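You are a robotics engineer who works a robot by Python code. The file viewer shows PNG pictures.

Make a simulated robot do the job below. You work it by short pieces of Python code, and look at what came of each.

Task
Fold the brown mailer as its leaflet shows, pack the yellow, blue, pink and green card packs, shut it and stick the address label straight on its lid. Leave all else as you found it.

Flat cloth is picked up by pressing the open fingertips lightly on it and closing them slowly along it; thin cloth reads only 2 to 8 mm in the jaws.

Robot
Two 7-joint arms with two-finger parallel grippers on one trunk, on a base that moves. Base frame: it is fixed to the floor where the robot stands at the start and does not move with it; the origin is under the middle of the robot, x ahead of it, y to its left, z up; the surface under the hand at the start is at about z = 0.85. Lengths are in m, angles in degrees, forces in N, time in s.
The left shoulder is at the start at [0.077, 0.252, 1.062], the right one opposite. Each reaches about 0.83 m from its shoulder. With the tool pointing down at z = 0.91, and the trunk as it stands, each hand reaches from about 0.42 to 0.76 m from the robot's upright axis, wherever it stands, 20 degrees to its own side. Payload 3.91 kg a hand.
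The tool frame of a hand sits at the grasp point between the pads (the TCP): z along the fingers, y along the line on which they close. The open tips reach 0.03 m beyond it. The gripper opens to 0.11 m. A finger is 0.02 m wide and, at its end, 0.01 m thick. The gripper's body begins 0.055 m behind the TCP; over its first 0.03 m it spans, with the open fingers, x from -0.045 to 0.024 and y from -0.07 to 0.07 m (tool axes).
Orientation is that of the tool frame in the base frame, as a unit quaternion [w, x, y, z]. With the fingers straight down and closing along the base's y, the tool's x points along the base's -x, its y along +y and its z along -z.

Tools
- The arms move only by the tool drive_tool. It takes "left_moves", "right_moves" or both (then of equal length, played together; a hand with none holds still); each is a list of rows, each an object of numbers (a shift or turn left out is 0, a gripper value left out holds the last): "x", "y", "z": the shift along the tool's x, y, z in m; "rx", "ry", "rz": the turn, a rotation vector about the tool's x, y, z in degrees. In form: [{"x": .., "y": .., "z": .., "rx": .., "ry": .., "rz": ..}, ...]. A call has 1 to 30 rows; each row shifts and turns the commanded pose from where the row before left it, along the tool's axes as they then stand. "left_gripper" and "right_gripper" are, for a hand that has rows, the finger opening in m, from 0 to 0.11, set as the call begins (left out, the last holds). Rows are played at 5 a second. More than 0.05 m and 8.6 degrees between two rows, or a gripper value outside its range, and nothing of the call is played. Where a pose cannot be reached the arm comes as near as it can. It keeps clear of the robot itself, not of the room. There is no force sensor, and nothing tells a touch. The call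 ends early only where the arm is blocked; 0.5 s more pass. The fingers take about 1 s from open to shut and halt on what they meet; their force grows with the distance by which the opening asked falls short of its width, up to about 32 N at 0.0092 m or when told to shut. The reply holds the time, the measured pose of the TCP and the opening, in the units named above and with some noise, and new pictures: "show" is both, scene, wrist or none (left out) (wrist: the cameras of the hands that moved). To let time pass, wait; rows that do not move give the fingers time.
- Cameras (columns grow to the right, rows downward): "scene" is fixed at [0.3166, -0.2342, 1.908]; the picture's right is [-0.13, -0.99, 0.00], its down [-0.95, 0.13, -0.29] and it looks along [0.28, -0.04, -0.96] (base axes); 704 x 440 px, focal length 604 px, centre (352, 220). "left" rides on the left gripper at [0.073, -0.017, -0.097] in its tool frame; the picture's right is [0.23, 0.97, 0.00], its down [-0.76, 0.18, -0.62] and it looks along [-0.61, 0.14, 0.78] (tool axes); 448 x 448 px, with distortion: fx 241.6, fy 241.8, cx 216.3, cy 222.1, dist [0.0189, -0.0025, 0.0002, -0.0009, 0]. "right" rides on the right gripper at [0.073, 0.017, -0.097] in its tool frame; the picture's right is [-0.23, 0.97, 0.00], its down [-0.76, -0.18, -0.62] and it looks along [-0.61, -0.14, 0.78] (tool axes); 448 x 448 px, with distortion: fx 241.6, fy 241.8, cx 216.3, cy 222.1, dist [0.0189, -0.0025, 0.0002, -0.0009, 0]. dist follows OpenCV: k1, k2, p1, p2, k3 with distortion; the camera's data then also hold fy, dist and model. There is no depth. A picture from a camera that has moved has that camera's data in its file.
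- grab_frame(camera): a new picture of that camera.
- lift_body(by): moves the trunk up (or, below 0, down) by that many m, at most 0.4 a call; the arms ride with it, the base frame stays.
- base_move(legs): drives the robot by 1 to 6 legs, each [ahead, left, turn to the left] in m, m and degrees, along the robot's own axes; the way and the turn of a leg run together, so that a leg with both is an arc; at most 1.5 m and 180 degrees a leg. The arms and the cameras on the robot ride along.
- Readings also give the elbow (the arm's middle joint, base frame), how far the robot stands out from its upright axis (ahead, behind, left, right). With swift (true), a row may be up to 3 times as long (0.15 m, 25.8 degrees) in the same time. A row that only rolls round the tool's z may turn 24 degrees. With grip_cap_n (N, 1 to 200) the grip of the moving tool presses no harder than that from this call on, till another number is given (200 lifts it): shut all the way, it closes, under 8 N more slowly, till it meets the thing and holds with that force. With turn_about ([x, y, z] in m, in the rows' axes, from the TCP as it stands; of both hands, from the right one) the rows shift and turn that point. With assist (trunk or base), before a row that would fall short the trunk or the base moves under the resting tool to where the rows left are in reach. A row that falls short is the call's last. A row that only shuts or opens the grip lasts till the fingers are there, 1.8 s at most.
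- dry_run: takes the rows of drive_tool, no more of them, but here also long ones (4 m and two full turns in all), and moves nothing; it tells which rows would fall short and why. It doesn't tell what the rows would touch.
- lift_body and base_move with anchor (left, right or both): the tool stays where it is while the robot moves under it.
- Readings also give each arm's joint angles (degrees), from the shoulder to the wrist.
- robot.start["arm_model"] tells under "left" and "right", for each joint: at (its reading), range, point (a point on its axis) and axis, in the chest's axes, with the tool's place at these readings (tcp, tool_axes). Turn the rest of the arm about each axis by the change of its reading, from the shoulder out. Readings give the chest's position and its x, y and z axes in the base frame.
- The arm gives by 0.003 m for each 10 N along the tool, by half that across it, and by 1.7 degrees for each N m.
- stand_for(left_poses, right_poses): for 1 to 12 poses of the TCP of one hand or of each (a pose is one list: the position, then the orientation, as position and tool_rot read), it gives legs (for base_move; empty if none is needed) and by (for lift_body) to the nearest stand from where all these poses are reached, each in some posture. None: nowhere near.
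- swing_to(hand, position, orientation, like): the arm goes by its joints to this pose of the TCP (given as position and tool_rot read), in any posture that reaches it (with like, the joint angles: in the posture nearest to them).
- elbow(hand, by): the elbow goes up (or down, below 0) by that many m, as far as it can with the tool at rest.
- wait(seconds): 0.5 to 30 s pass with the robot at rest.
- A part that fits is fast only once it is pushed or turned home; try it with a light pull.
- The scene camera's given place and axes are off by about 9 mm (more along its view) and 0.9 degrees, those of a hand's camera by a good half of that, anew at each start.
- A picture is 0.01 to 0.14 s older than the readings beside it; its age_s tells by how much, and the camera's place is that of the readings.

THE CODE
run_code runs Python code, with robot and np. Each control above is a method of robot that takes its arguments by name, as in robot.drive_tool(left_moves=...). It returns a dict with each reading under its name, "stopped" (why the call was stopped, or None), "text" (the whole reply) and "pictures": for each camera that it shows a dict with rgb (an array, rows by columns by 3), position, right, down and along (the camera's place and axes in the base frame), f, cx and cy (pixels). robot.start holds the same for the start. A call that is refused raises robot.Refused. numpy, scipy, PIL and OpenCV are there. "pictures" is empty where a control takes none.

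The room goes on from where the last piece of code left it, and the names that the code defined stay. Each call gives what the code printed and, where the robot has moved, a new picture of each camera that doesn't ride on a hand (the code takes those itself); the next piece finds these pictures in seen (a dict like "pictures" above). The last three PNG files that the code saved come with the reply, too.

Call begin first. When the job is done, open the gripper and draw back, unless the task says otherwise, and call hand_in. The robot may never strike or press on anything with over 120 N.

Request:
begin()

```text
The code runs in /workdir/runs/start0.
time: 0.0
left_position: [0.3634, -0.0358, 1.1016]
left_tool_rot: [0.0, 0.001, 1.0, 0.0]
left_width: 0.1104
left_joint angles: [138.1, 3.3, -65.1, 97.8, -69.4, 112.3, -77.9]
left_elbow: [0.3941, 0.245, 1.1643]
right_position: [0.3941, -0.4267, 1.0984]
right_tool_rot: [0.001, 0.0, 1.0, 0.0]
right_width: 0.1102
right_joint angles: [28.2, 117.0, 25.3, 107.5, 122.2, -99.5, 27.3]
right_elbow: [0.1158, -0.5433, 1.223]
trunk travel left (down, up): [-0.325, 0.189]
robot x, y, heading: [-0.0001, -0.0018, 0.1]
stands out: [0.461, 0.311, 0.32, 0.621]
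chest position: [0.0605, -0.0003, 1.0725]
chest axes: [[0.8457, 0.0, -0.5337], [0.0, 1.0, 0.0], [0.5337, 0.0, 0.8457]]
at 0 s; pictures: scene
```

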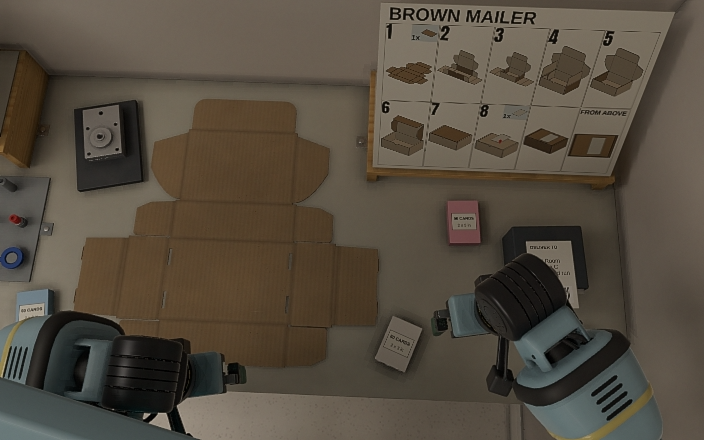

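```python
import json, os
print(os.getcwd())
for k,v in robot.start.items():
    if k not in('pictures',): print(k, ':', v)
from PIL import Image
p=robot.start['pictures']['scene']
print({k:v for k,v in p.items() if k!='rgb'})
im=Image.fromarray(p['rgb']); im.crop((360,0,690,190)).resize((1650,950),Image.LANCZOS).save('leaf.png')
for c in ['left','right']:
    r=robot.grab_frame(camera=c)
    print(r.keys())
    q=r['pictures'][c]
    print({k:v for k,v in q.items() if k!='rgb'})
    Image.fromarray(q['rgb']).resize((896,896),Image.LANCZOS).save(c+'.png')
```

```text
/workdir/runs/start0
stopped : None
text : time: 0.0
left_position: [0.3634, -0.0358, 1.1016]
left_tool_rot: [0.0, 0.001, 1.0, 0.0]
left_width: 0.1104
left_joint angles: [138.1, 3.3, -65.1, 97.8, -69.4, 112.3, -77.9]
left_elbow: [0.3941, 0.245, 1.1643]
right_position: [0.3941, -0.4267, 1.0984]
right_tool_rot: [0.001, 0.0, 1.0, 0.0]
right_width: 0.1102
right_joint angles: [28.2, 117.0, 25.3, 107.5, 122.2, -99.5, 27.3]
right_elbow: [0.1158, -0.5433, 1.223]
trunk travel left (down, up): [-0.325, 0.189]
robot x, y, heading: [-0.0001, -0.0018, 0.1]
stands out: [0.461, 0.311, 0.32, 0.621]
chest position: [0.0605, -0.0003, 1.0725]
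chest axes: [[0.8457, 0.0, -0.5337], [0.0, 1.0, 0.0], [0.5337, 0.0, 0.8457]]
time : 0.0
left_position : [0.3634, -0.0358, 1.1016]
left_tool_rot : [0.0, 0.001, 1.0, 0.0]
left_width : 0.1104
left_joint angles : [138.1, 3.3, -65.1, 97.8, -69.4, 112.3, -77.9]
left_elbow : [0.3941, 0.245, 1.1643]
right_position : [0.3941, -0.4267, 1.0984]
right_tool_rot : [0.001, 0.0, 1.0, 0.0]
right_width : 0.1102
right_joint angles : [28.2, 117.0, 25.3, 107.5, 122.2, -99.5, 27.3]
right_elbow : [0.1158, -0.5433, 1.223]
trunk travel left (down, up) : [-0.325, 0.189]
robot x, y, heading : [-0.0001, -0.0018, 0.1]
stands out : [0.461, 0.311, 0.32, 0.621]
chest position : [0.0605, -0.0003, 1.0725]
chest axes : [[0.8457, 0.0, -0.5337], [0.0, 1.0, 0.0], [0.5337, 0.0, 0.8457]]
arm_model : {'left': {'at': [138.07, 3.33, -65.05, 97.76, -69.36, 112.27, -77.9], 'range': [[-66.0, 170.0], [-23.0, 147.0], [-147.0, 147.0], [2.0, 144.0], [-164.0, 164.0], [-115.0, 115.0], [-172.0, 172.0]], 'point': [[0.02, 0.182, 0.0], [0.02, 0.252, 0.0], [0.0866, 0.2578, 0.0742], [0.2336, 0.2442, 0.2568], [0.2164, 0.1533, 0.3016], [0.1399, -0.0357, 0.3471], [0.1692, -0.0357, 0.3006]], 'axis': [[0.0, -1.0, 0.0], [-0.744, 0.0, 0.6682], [-0.6671, -0.0581, -0.7427], [0.6909, -0.4211, -0.5876], [0.3661, 0.9047, -0.2178], [0.8269, -0.2089, 0.5221], [-0.5338, 0.0008, 0.8456]], 'slides': [False, False, False, False, False, False, False], 'tcp': [0.2413, -0.0358, 0.1864], 'tool_axes': [[-0.8456, -0.0007, -0.5338], [-0.0002, 1.0, -0.0011], [0.5338, -0.0008, -0.8456]]}, 'right': {'at': [28.2, 117.01, 25.28, 107.46, 122.22, -99.46, 27.29], 'range': [[-66.0, 170.0], [-23.0, 147.0], [-147.0, 147.0], [2.0, 144.0], [-164.0, 164.0], [-115.0, 115.0], [-172.0, 172.0]], 'point': [[0.02, -0.182, 0.0], [0.02, -0.252, 0.0], [-0.0014, -0.341, 0.04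], [-0.0329, -0.5427, 0.1561], [0.0307, -0.522, 0.2341], [0.1672, -0.4275, 0.361], [0.1966, -0.4275, 0.3145]], 'axis': [[0.0, -1.0, 0.0], [-0.8813, 0.0, -0.4725], [-0.2146, -0.891, 0.4002], [-0.757, 0.4106, 0.5083], [0.6531, 0.4523, 0.6074], [0.3872, -0.8887, 0.2455], [0.5346, -0.0006, -0.8451]], 'slides': [False, False, False, False, False, False, False], 'tcp': [0.2687, -0.4276, 0.2004], 'tool_axes': [[-0.8451, 0.0, -0.5346], [0.0003, 1.0, -0.0005], [0.5346, -0.0006, -0.8451]]}}
{'position': array([ 0.3166, -0.2342,  1.908 ]), 'right': array([-0.1321, -0.9912,  0.    ]), 'down': array([-0.9497,  0.1266, -0.2865]), 'along': array([ 0.2839, -0.0379, -0.9581]), 'f': 604.4, 'cx': 352.0, 'cy': 220.0, 'age_s': 0.066}
dict_keys(['stopped', 'text', 'taken', 'pictures'])
{'position': array([ 0.2911, -0.0529,  1.1982]), 'right': array([-2.293e-01,  9.734e-01,  1.000e-04]), 'down': array([0.7605, 0.1791, 0.6242]), 'along': array([ 0.6075,  0.1432, -0.7813]), 'f': 241.6, 'cx': 216.3, 'cy': 222.1, 'fy': 241.8, 'dist': array([ 0.0189, -0.0025,  0.0002, -0.0009,  0.    ]), 'model': 'radial', 'age_s': 0.045}
dict_keys(['stopped', 'text', 'taken', 'pictures'])
{'position': array([ 0.322 , -0.4114,  1.1945]), 'right': array([ 0.2276,  0.9737, -0.001 ]), 'down': array([ 0.7615, -0.1774,  0.6234]), 'along': array([ 0.6068, -0.1428, -0.7819]), 'f': 241.6, 'cx': 216.3, 'cy': 222.1, 'fy': 241.8, 'dist': array([ 0.0189, -0.0025,  0.0002, -0.0009,  0.    ]), 'model': 'radial', 'age_s': 0.034}
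at 0 s; pictures: leaf.png, left.png, right.png
```

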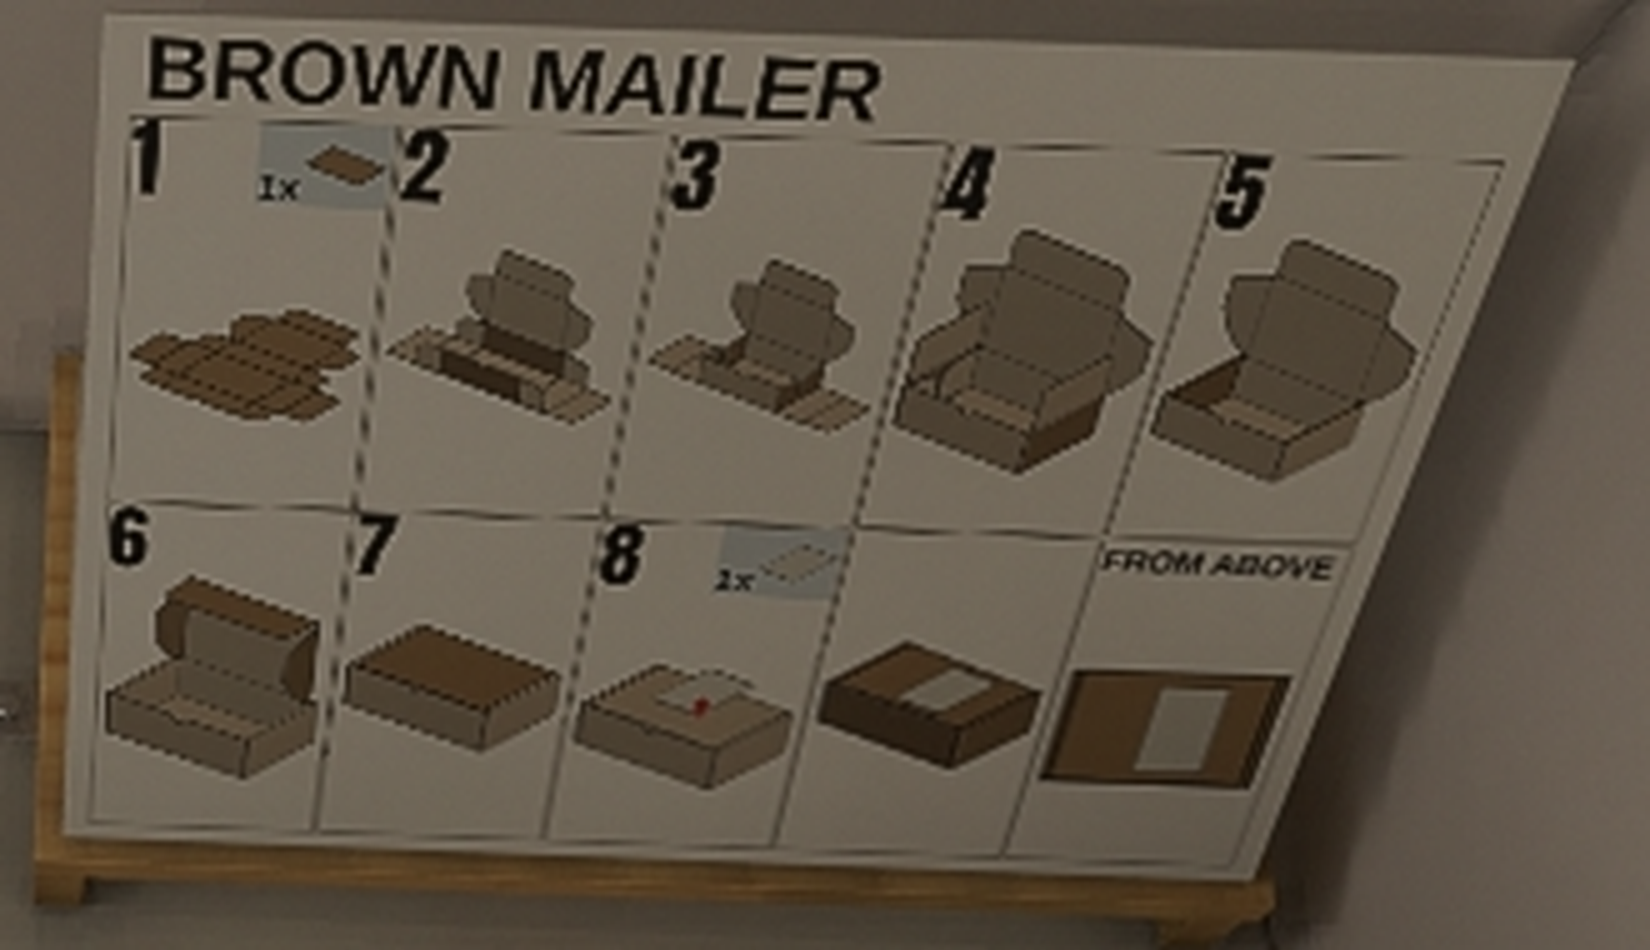

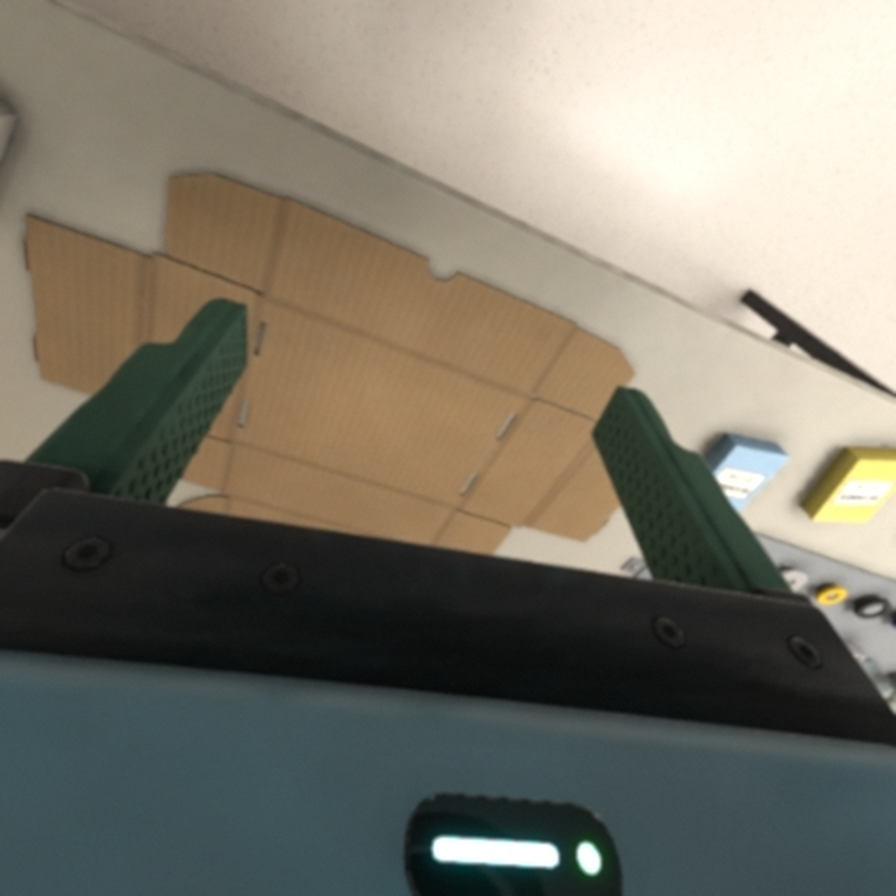

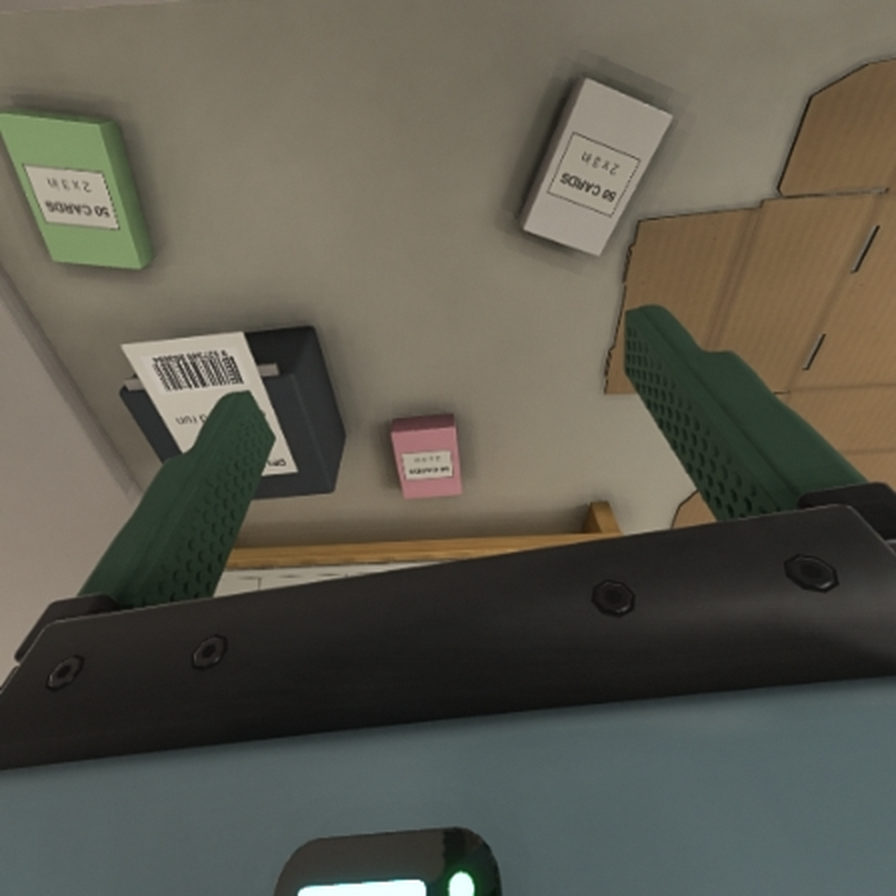

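```python
import cv2
lib = r'''
import numpy as np, cv2, time
from PIL import Image, ImageDraw
from scipy.spatial.transform import Rotation as Rot, Slerp
def q2R(q): return Rot.from_quat([q[1],q[2],q[3],q[0]]).as_matrix()
def R2q(R):
    q=Rot.from_matrix(R).as_quat(); return [float(q[3]),float(q[0]),float(q[1]),float(q[2])]
def rot(ax,deg):
    v={'x':[1,0,0],'y':[0,1,0],'z':[0,0,1]}[ax] if isinstance(ax,str) else np.array(ax)/np.linalg.norm(ax)
    return Rot.from_rotvec(np.radians(deg)*np.array(v,float)).as_matrix()
DOWN=np.diag([-1.,1,-1])
def camK(c):
    return np.array([[c['f'],0,c['cx']],[0,c.get('fy',c['f']),c['cy']],[0,0,1]]), np.array(c.get('dist',np.zeros(5)),float)
def ray(c,u,v):
    K,d=camK(c)
    x,y=cv2.undistortPoints(np.array([[[u,v]]],float),K,d)[0,0]
    r=np.array(c['along'])+x*np.array(c['right'])+y*np.array(c['down'])
    return np.array(c['position']), r/np.linalg.norm(r)
def p2w(c,u,v,z):
    o,r=ray(c,u,v); return o+r*(z-o[2])/r[2]
def p2plane(c,u,v,p0,n):
    o,r=ray(c,u,v); return o+r*np.dot(np.array(p0)-o,n)/np.dot(r,n)
def w2p(c,P):
    P=np.atleast_2d(np.array(P,float)); K,d=camK(c)
    M=np.array([c['right'],c['down'],c['along']]); X=(P-np.array(c['position']))@M.T
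    uv,_=cv2.projectPoints(X.reshape(-1,1,3),np.zeros(3),np.zeros(3),K,d)
    return uv.reshape(-1,2)
def tri(obs):
    A=np.zeros((3,3)); b=np.zeros(3); rs=[]
    for c,u,v in obs:
        o,r=ray(c,u,v); M=np.eye(3)-np.outer(r,r); A+=M; b+=M@o; rs.append((o,M))
    P=np.linalg.solve(A,b); return P,[float(np.linalg.norm(M@(P-o))) for o,M in rs]
def grab(cam): return robot.grab_frame(camera=cam)['pictures'][cam]
def save(c,name,box=None,s=2,gain=1.0,flip=False):
    a=c['rgb'] if isinstance(c,dict) else c
    a=np.clip(a.astype(float)*gain,0,255).astype(np.uint8)
    im=Image.fromarray(a)
    if box: im=im.crop(box)
    im=im.resize((int(im.width*s),int(im.height*s)),Image.LANCZOS)
    if flip: im=im.rotate(180)
    im.save(name)
def ortho(c,z,x0,x1,y0,y1,res=0.0005,name=None,gain=1.0,grid=0.02):
    # top view: up = +x, left = +y
    xs=np.arange(x1,x0,-res); ys=np.arange(y1,y0,-res)
    X,Y=np.meshgrid(xs,ys,indexing='ij')
    P=np.stack([X,Y,np.full_like(X,z)],-1).reshape(-1,3)
    M=np.array([c['right'],c['down'],c['along']]); Q=(P-np.array(c['position']))@M.T
    K,d=camK(c); zz=np.maximum(Q[:,2],1e-3); x=Q[:,0]/zz; y=Q[:,1]/zz; r2=x*x+y*y
    k=1+d[0]*r2+d[1]*r2*r2; xd=x*k+2*d[2]*x*y+d[3]*(r2+2*x*x); yd=y*k+d[2]*(r2+2*y*y)+2*d[3]*x*y
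    u=K[0,0]*xd+K[0,2]; v=K[1,1]*yd+K[1,2]; u[(r2>3)|(Q[:,2]<0.01)]=-100
    out=cv2.remap(c['rgb'],u.reshape(X.shape).astype(np.float32),v.reshape(X.shape).astype(np.float32),cv2.INTER_CUBIC)
    out=np.clip(out.astype(float)*gain,0,255).astype(np.uint8)
    if name:
        im=Image.fromarray(out); D=ImageDraw.Draw(im)
        if grid:
            gx=np.arange(np.ceil(x0/grid)*grid,x1,grid); gy=np.arange(np.ceil(y0/grid)*grid,y1,grid)
            for x in gx:
                D.text((0,(x1-x)/res-5),'%.2f'%x,fill=(255,255,0))
                for y in gy:
                    cu,cv=(y1-y)/res,(x1-x)/res
                    D.line([(cu-2,cv),(cu+2,cv)],fill=(0,255,255)); D.line([(cu,cv-2),(cu,cv+2)],fill=(0,255,255))
            for y in gy: D.text(((y1-y)/res-12,0),'%.2f'%y,fill=(255,255,0))
        im.save(name)
    return out
'''
open('lib1.py','w').write(lib); exec(lib)
S0=robot.start['pictures']['scene']
ortho(S0,0.85,0.36,0.98,-0.30,0.34,res=0.0006,name='o.png',gain=1.7,grid=0.05)
save(S0,'s.png',s=2.4,gain=1.6)
```

```text
at 0 s; pictures: o.png, s.png
```

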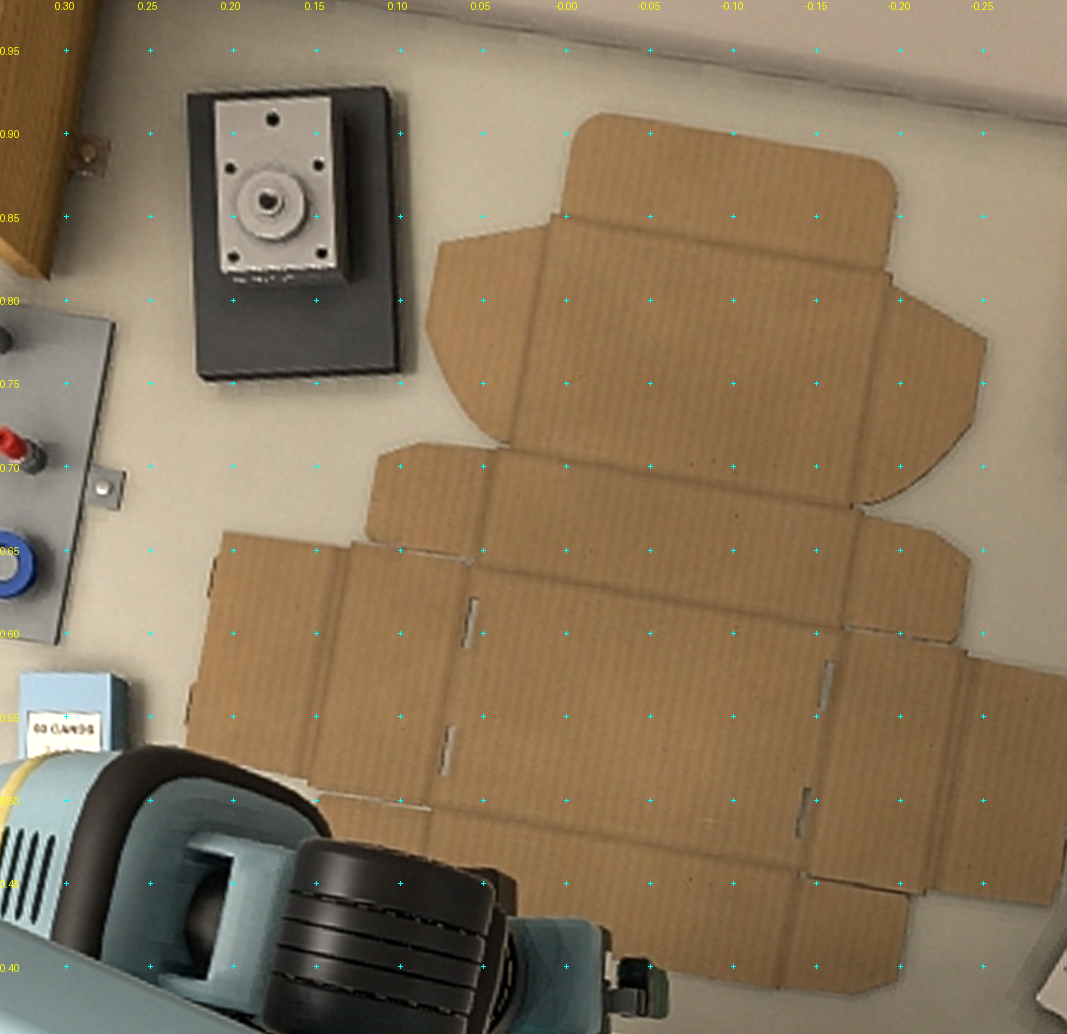

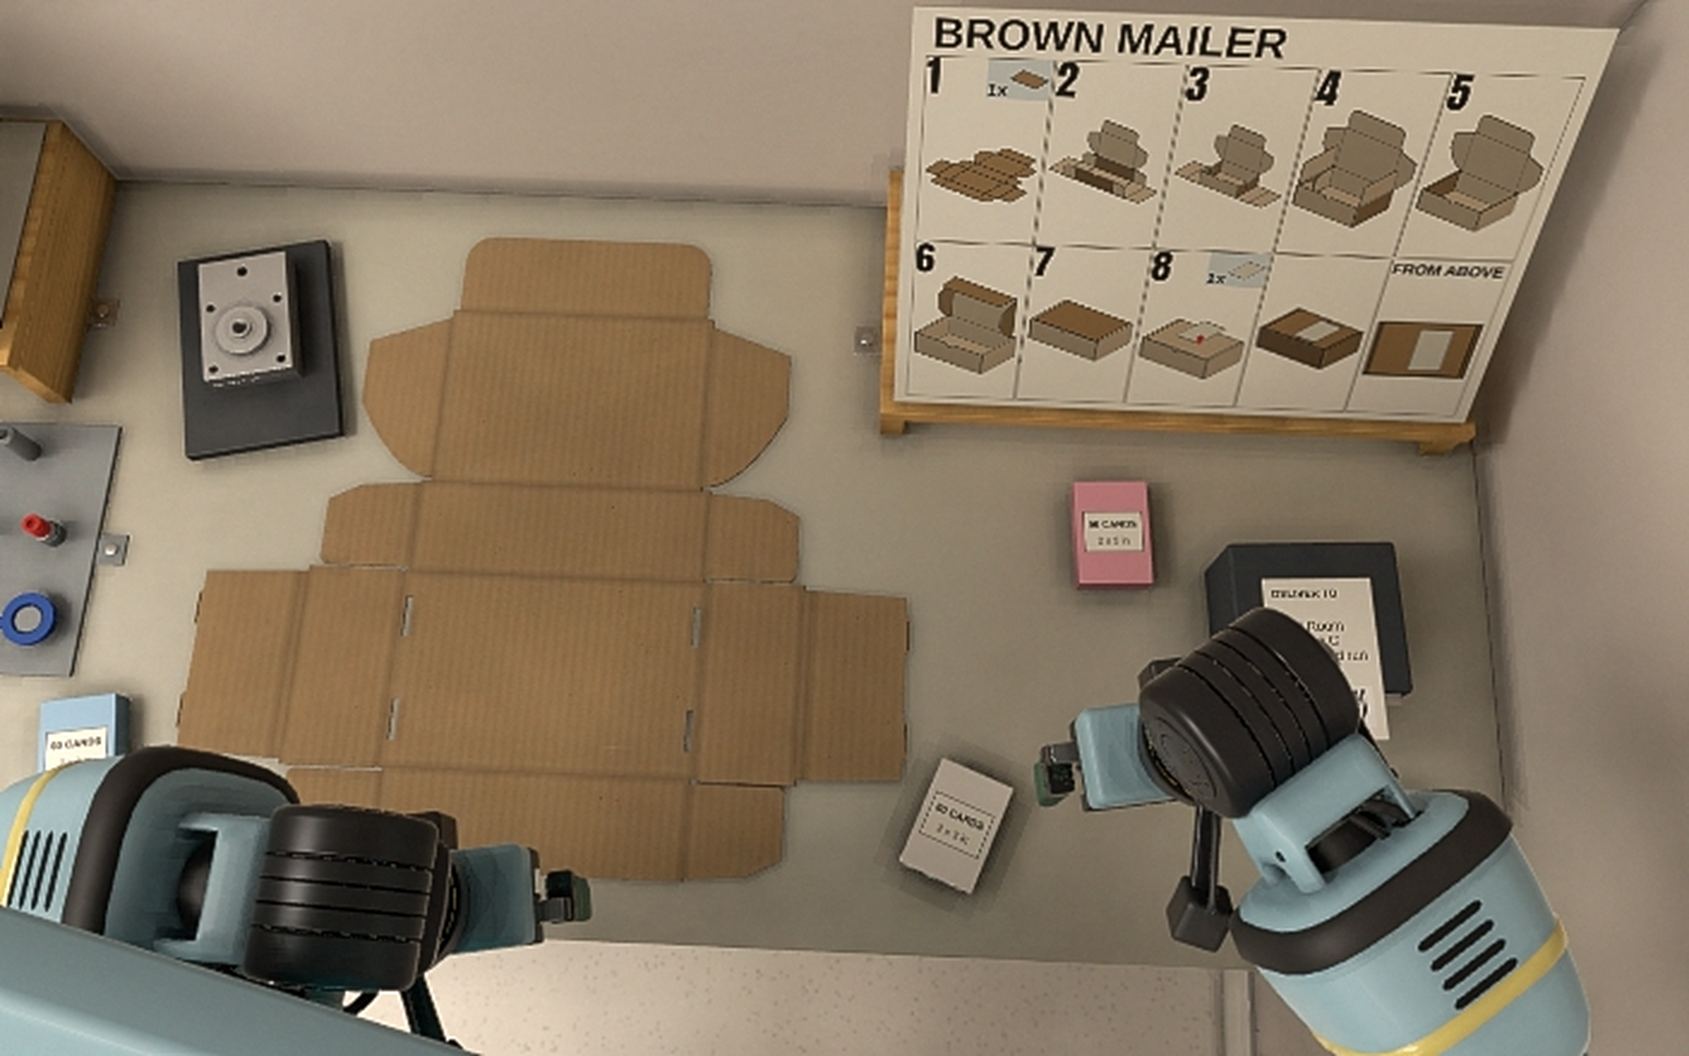

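```python
lib2 = r'''
CMD={}; LAST={}; GRIP={'left':0.11,'right':0.11}
def upd(r):
    for k,v in r.items():
        if k!='pictures': LAST[k]=v
    return r
def meas(h,r=None):
    r=r or LAST
    return np.array(r[h+'_position'],float), q2R(r[h+'_tool_rot'])
def sync(hs=('left','right')):
    for h in hs: CMD[h]=meas(h)
def angd(R1,R2): return np.degrees(np.linalg.norm(Rot.from_matrix(R1.T@R2).as_rotvec()))
def status(hs=('left','right')):
    for h in hs:
        p,R=meas(h); pc,Rc=CMD[h]
        print(h[0].upper(),'p',np.round(p,4),'err mm',np.round((p-pc)*1000,1),'rot',np.round(np.degrees(Rot.from_matrix(R@Rc.T).as_rotvec()),1),'w',LAST[h+'_width'],'q',[int(round(a)) for a in LAST[h+'_joint angles']],'el',np.round(LAST[h+'_elbow'],2))
def fill(w,cur):
    if isinstance(w,tuple) and len(w)==2:
        p,R=w
    else: p,R=w,None
    return (np.array(p,float) if p is not None else cur[0], R if R is not None else cur[1])
def interp(a,b,t):
    return (a[0]+(b[0]-a[0])*t, a[1]@Rot.from_rotvec(Rot.from_matrix(a[1].T@b[1]).as_rotvec()*t).as_matrix())
def plan(L=None,R=None,v=0.03,w=7.0,start=None):
    W={h:x for h,x in (('left',L),('right',R)) if x is not None}
    n=max(len(x) for x in W.values()); cur={h:(start or CMD)[h] for h in W}; out={h:[] for h in W}
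    for i in range(n):
        tg={h:(fill(W[h][i],cur[h]) if i<len(W[h]) and W[h][i] is not None else cur[h]) for h in W}
        k=max([1]+[int(np.ceil(max(np.linalg.norm(tg[h][0]-cur[h][0])/v,angd(tg[h][1],cur[h][1])/w)-1e-6)) for h in W])
        for j in range(1,k+1):
            for h in W: out[h].append(interp(cur[h],tg[h],j/k))
        cur=tg
    return out
def rows(start,poses):
    o=[]; c=start
    for p in poses:
        d=c[1].T@(p[0]-c[0]); r=np.degrees(Rot.from_matrix(c[1].T@p[1]).as_rotvec())
        o.append(dict(x=float(d[0]),y=float(d[1]),z=float(d[2]),rx=float(r[0]),ry=float(r[1]),rz=float(r[2]))); c=p
    return o
class Stopped(Exception): pass
def go(L=None,R=None,v=0.03,w=7.0,gl=None,gr=None,quiet=False,**kw):
    P=plan(L,R,v,w); n=len(next(iter(P.values())))
    for i in range(0,n,30):
        a={h+'_moves':rows(CMD[h],P[h][i:i+30]) for h in P}
        if gl is not None: a['left_gripper']=gl; GRIP['left']=gl
        if gr is not None: a['right_gripper']=gr; GRIP['right']=gr
        r=upd(robot.drive_tool(**a,**kw))
        for h in P: CMD[h]=P[h][min(i+30,n)-1]
        if r['stopped']:
            print('STOPPED',r['stopped']); print(r['text'][:600]); status(list(P)); sync(list(P)); raise Stopped(r['stopped'])
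    if not quiet: status(list(P))
    return r
def go1(h,W,g=None,**kw):
    return go(L=W,gl=g,**kw) if h=='left' else go(R=W,gr=g,**kw)
def grip(h,g,**kw): return go1(h,[None],g=g,**kw)
def dry(L=None,R=None):
    P=plan(L,R,v=5,w=170)
    r=robot.dry_run(**{h+'_moves':rows(CMD[h],P[h]) for h in P}); print(r['text']); return r
def swing(h,p,R,like=None):
    a=dict(hand=h,position=[float(x) for x in p],orientation=R2q(R))
    if like is not None: a['like']=[float(x) for x in like]
    r=upd(robot.swing_to(**a)); CMD[h]=(np.array(p,float),R)
    if r['stopped']: print('STOPPED',r['stopped']); status([h]); sync([h]); raise Stopped(r['stopped'])
    status([h]); return r
def wait(s=0.5): return upd(robot.wait(seconds=s))
def frame(z,y):
    z=np.array(z,float); z/=np.linalg.norm(z); y=np.array(y,float); y=y-z*np.dot(y,z); y/=np.linalg.norm(y)
    return np.column_stack([np.cross(y,z),y,z])
'''
open('lib2.py','w').write(lib2); exec(lib2)
upd(robot.start); sync()
np.set_printoptions(precision=4,suppress=True,linewidth=160)
for n,(u,v,z) in dict(backwall_l=(50,75,.85),backwall_r=(365,86,.85),rwall_far=(614,190,.85),rwall_near=(626,340,.85),edge_l=(190,391,.85),edge_r=(520,404,.85),
   leaf_bl=(373,167,.88),leaf_br=(611,175,.88),pink=(463,222,.875),white=(399,344,.875),label=(548,260,.90),gear=(100,135,.9)).items():
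    print(n,p2w(S0,u,v,z))
for z in [1.05,1.1,1.15]: print(z,p2w(S0,381,3,z),p2w(S0,674,12,z))
```

```text
backwall_l [1.0039 0.2738 0.85  ]
backwall_r [ 0.898  -0.3374  0.85  ]
rwall_far [ 0.6235 -0.7653  0.85  ]
rwall_near [ 0.3536 -0.7159  0.85  ]
edge_l [0.3681 0.0342 0.85  ]
edge_r [ 0.2742 -0.5124  0.85  ]
leaf_bl [ 0.7161 -0.3261  0.88  ]
leaf_br [ 0.6436 -0.7523  0.88  ]
pink [ 0.5929 -0.4706  0.875 ]
white [ 0.3966 -0.3246  0.875 ]
label [ 0.5005 -0.5963  0.9   ]
gear [0.8356 0.1585 0.9   ]
1.05 [ 0.9371 -0.3655  1.05  ] [ 0.856  -0.8427  1.05  ]
1.1 [ 0.901  -0.3579  1.1   ] [ 0.8246 -0.8072  1.1   ]
1.15 [ 0.8648 -0.3502  1.15  ] [ 0.7931 -0.7718  1.15  ]
at 0 s; pictures: none, as the robot has not moved
```

```python
Rv=rot('z',-5)@rot('y',-35)@DOWN
print(Rv[:,2])
dry(R=[((0.55,-0.48,1.14),Rv),((0.66,-0.50,1.13),Rv)])
```

```text
[ 0.5714 -0.05   -0.8192]
every row is in reach
at 0 s; pictures: scene
```

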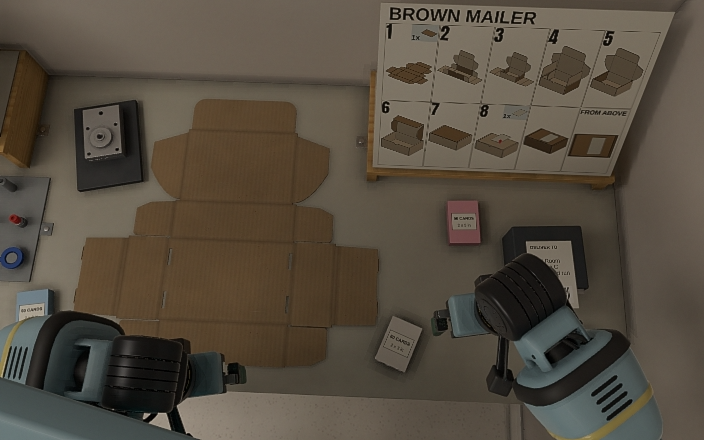

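```python
go(R=[((0.55,-0.48,1.14),Rv),((0.66,-0.50,1.13),Rv)])
c=grab('right'); save(c,'a.png',s=3,flip=True,box=(0,0,448,300))
print(LAST['text'])
```

```text
R p [ 0.661  -0.4999  1.1312] err mm [1.  0.1 1.2] rot [-0.1  0.1  0.1] w 0.1102 q [-7, 133, 39, 63, 117, -62, 9] el [ 0.25 -0.48  1.24]
time: 2.6
left_position: [0.363, -0.0359, 1.1018]
left_tool_rot: [0.0, 0.001, 1.0, 0.0]
left_width: 0.1104
left_joint angles: [138.1, 3.3, -65.1, 97.8, -69.4, 112.3, -77.9]
left_elbow: [0.3941, 0.245, 1.1643]
right_position: [0.661, -0.4999, 1.1312]
right_tool_rot: [0.3, 0.04, 0.953, -0.014]
right_width: 0.1102
right_joint angles: [-7.2, 133.4, 39.1, 62.7, 117.3, -62.3, 8.9]
right_elbow: [0.2508, -0.4805, 1.2363]
right joints allow a turn about the tool's z of: [170.0, -180.0]
trunk travel left (down, up): [-0.325, 0.189]
robot x, y, heading: [-0.0002, -0.0018, 0.1]
stands out: [0.691, 0.312, 0.32, 0.571]
chest position: [0.0602, -0.0003, 1.0726]
chest axes: [[0.8459, -0.0001, -0.5334], [0.0001, 1.0, 0.0], [0.5334, 0.0, 0.8459]]
at 3 s; pictures: scene, a.png
```

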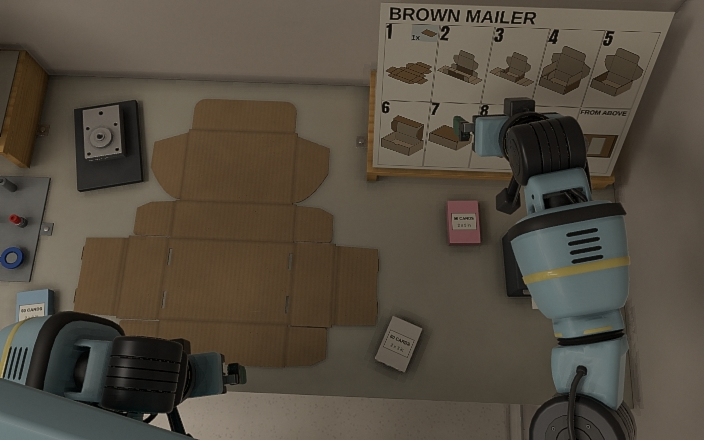

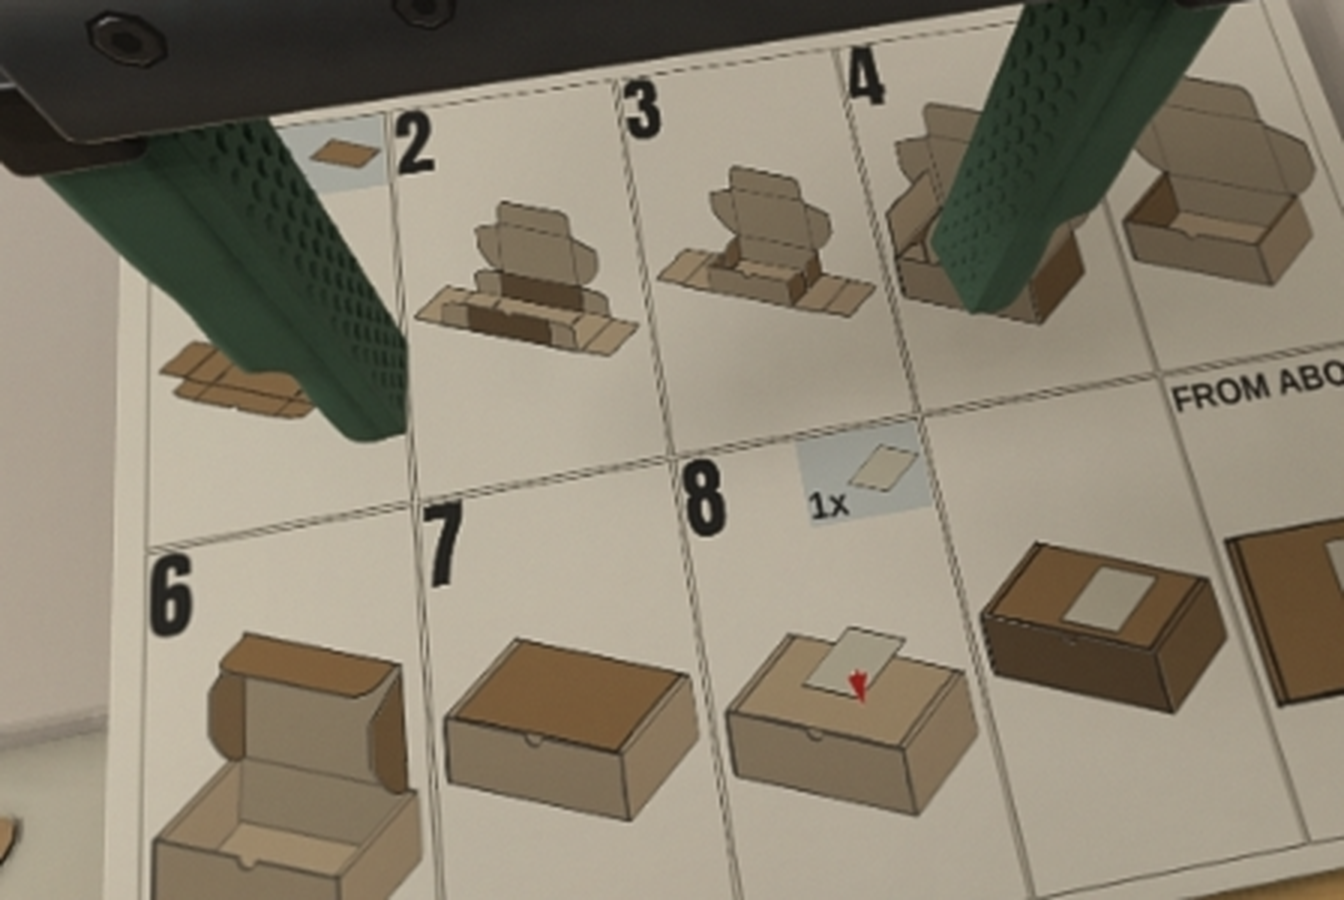

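```python
leaf1=c
Rv2=rot('z',-15)@rot('y',-35)@DOWN
go(R=[((0.66,-0.585,1.12),Rv2)])
leaf2=grab('right'); save(leaf2,'a.png',s=3,flip=True,box=(0,0,448,300))
go(R=[((0.50,-0.56,1.08),rot('z',-9)@DOWN)])
lab1=grab('right'); save(lab1,'b.png',s=3,flip=True,box=(0,0,448,300))
go(R=[((0.42,-0.56,1.04),rot('z',-9)@DOWN)])
lab2=grab('right'); save(lab2,'c.png',s=3,flip=True,box=(0,0,448,300))
```

```text
R p [ 0.6587 -0.5846  1.1201] err mm [-1.3  0.4  0.1] rot [-0.   0.1  0.2] w 0.1102 q [-12, 132, 38, 50, 117, -64, 6] el [ 0.26 -0.48  1.22]
R p [ 0.5008 -0.5596  1.0806] err mm [0.8 0.4 0.6] rot [0.  0.1 0.1] w 0.1102 q [2, 124, 31, 68, 118, -97, 6] el [ 0.2  -0.52  1.22]
R p [ 0.4201 -0.5616  1.0397] err mm [ 0.1 -1.6 -0.3] rot [0.  0.1 0.1] w 0.1102 q [24, 107, 20, 91, 107, -101, 16] el [ 0.12 -0.57  1.16]
at 7 s; pictures: scene, a.png, b.png, c.png
```

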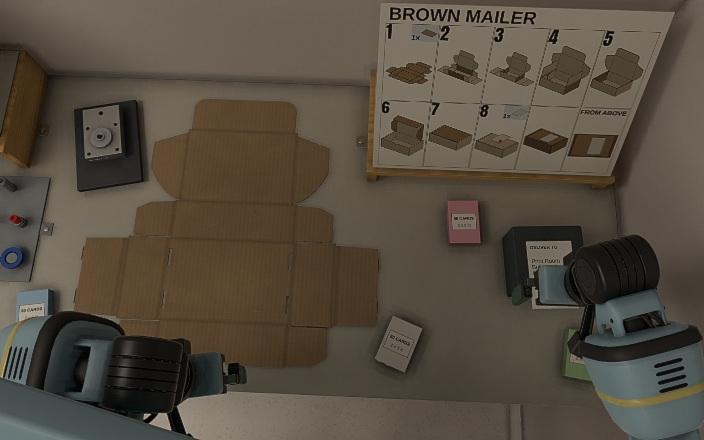

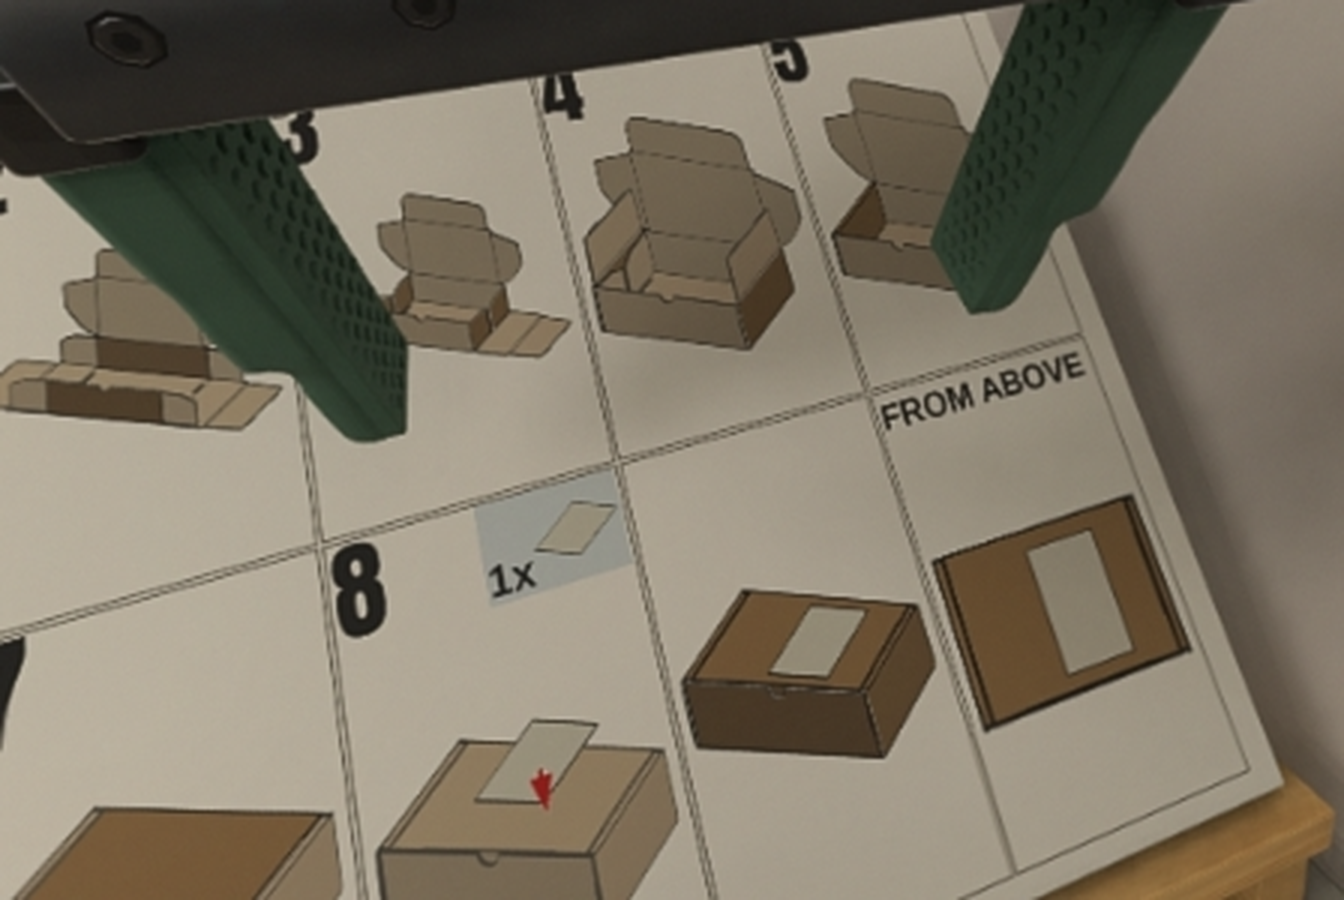

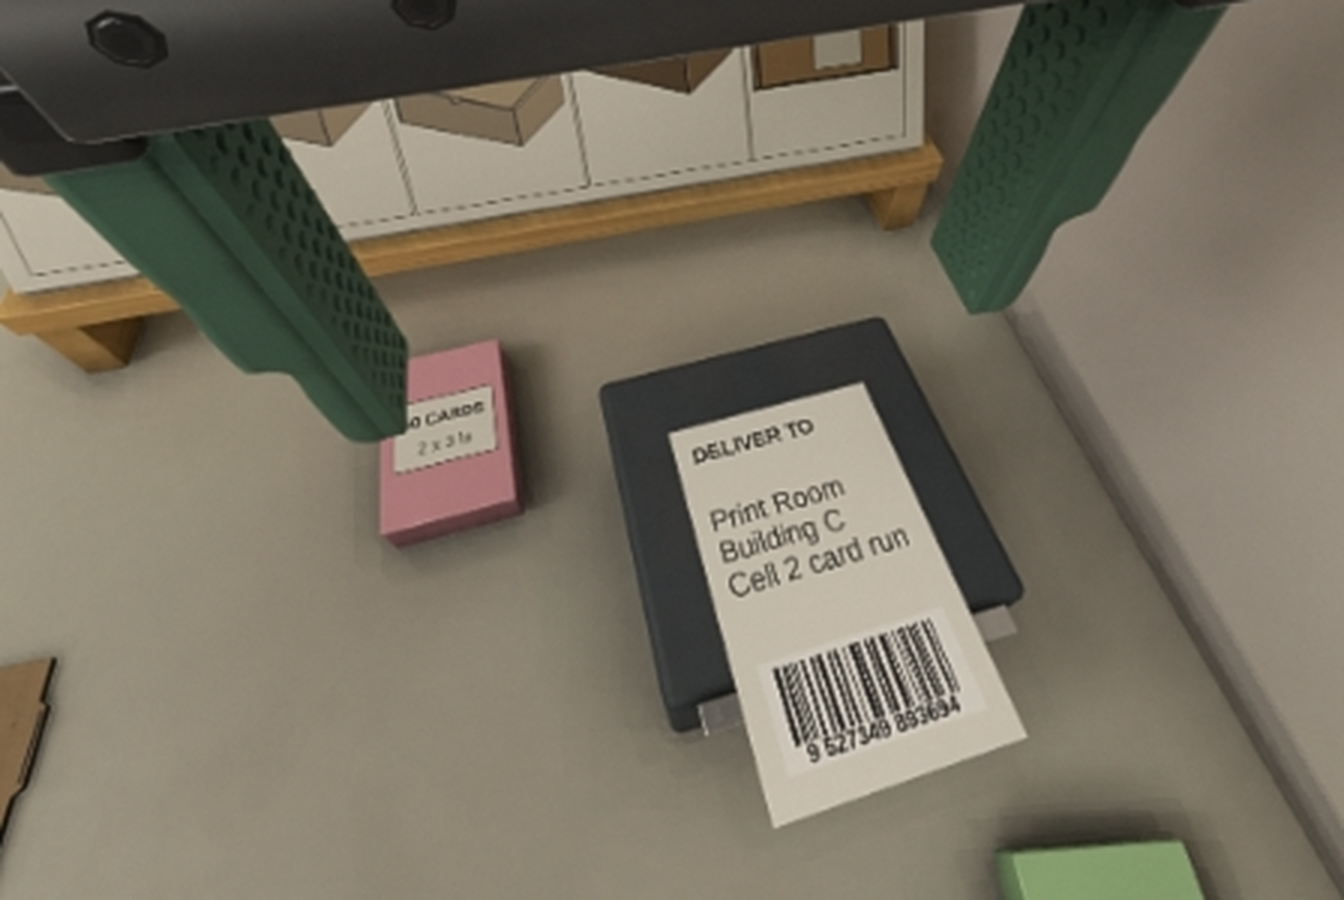

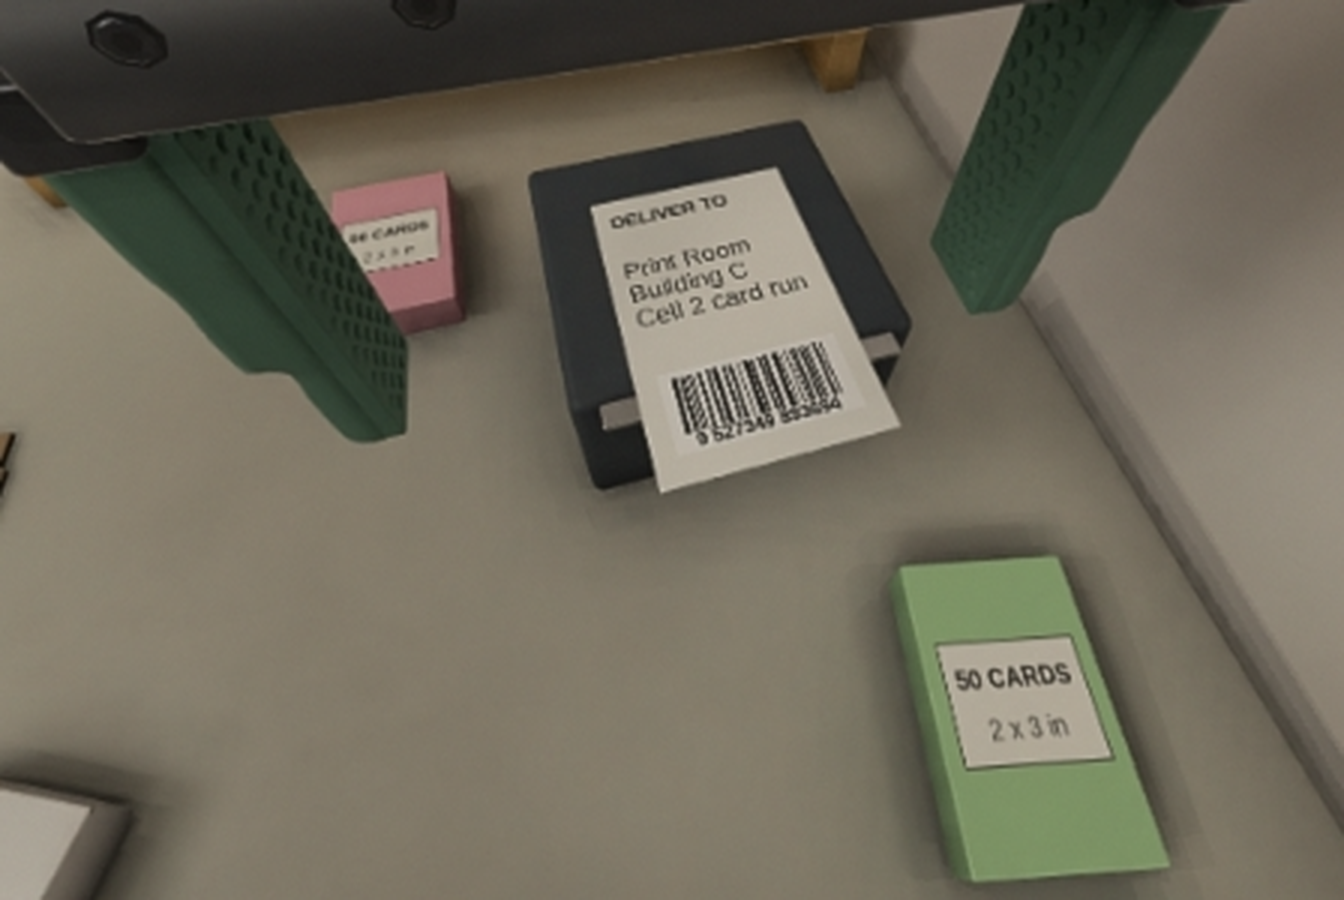

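```python
go(R=[((0.45,-0.42,1.08),rot('z',-9)@DOWN)])
go(L=[((0.45,0.30,1.08),rot('z',-9)@DOWN)])
r=upd(robot.lift_body(by=0.10)); print(r['text']); sync()
S1=grab('scene'); save(S1,'s.png',s=2,gain=1.5)
c=grab('left'); save(c,'a.png',s=2.5,flip=True,box=(0,0,448,300))
```

```text
R p [ 0.4502 -0.4206  1.0799] err mm [ 0.2 -0.6 -0.1] rot [-0.1  0.2  0.1] w 0.1102 q [15, 123, 30, 100, 122, -93, 33] el [ 0.16 -0.52  1.24]
L p [0.4484 0.3    1.0795] err mm [-1.6  0.  -0.5] rot [-0.3 -0.3  0.1] w 0.1104 q [145, 57, -81, 107, -69, 112, -134] el [0.27 0.52 1.14]
time: 12.6
left_position: [0.4501, 0.3006, 1.1798]
left_tool_rot: [-0.001, 0.078, 0.997, -0.002]
left_width: 0.1104
left_joint angles: [129.7, 54.2, -74.1, 102.9, -73.1, 115.2, -135.0]
left_elbow: [0.2669, 0.5055, 1.2313]
right_position: [0.4498, -0.4205, 1.1804]
right_tool_rot: [-0.002, 0.077, 0.997, 0.002]
right_width: 0.1102
right_joint angles: [3.9, 127.4, 28.0, 95.2, 125.0, -89.8, 29.8]
right_elbow: [0.1553, -0.5071, 1.3555]
trunk travel left (down, up): [-0.425, 0.089]
robot x, y, heading: [-0.0001, -0.0018, 0.1]
stands out: [0.502, 0.28, 0.579, 0.586]
chest position: [0.0385, 0.0004, 1.172]
chest axes: [[0.9127, 0.0, -0.4086], [0.0, 1.0, 0.0], [0.4086, 0.0, 0.9127]]
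at 13 s; pictures: scene, s.png, a.png
```

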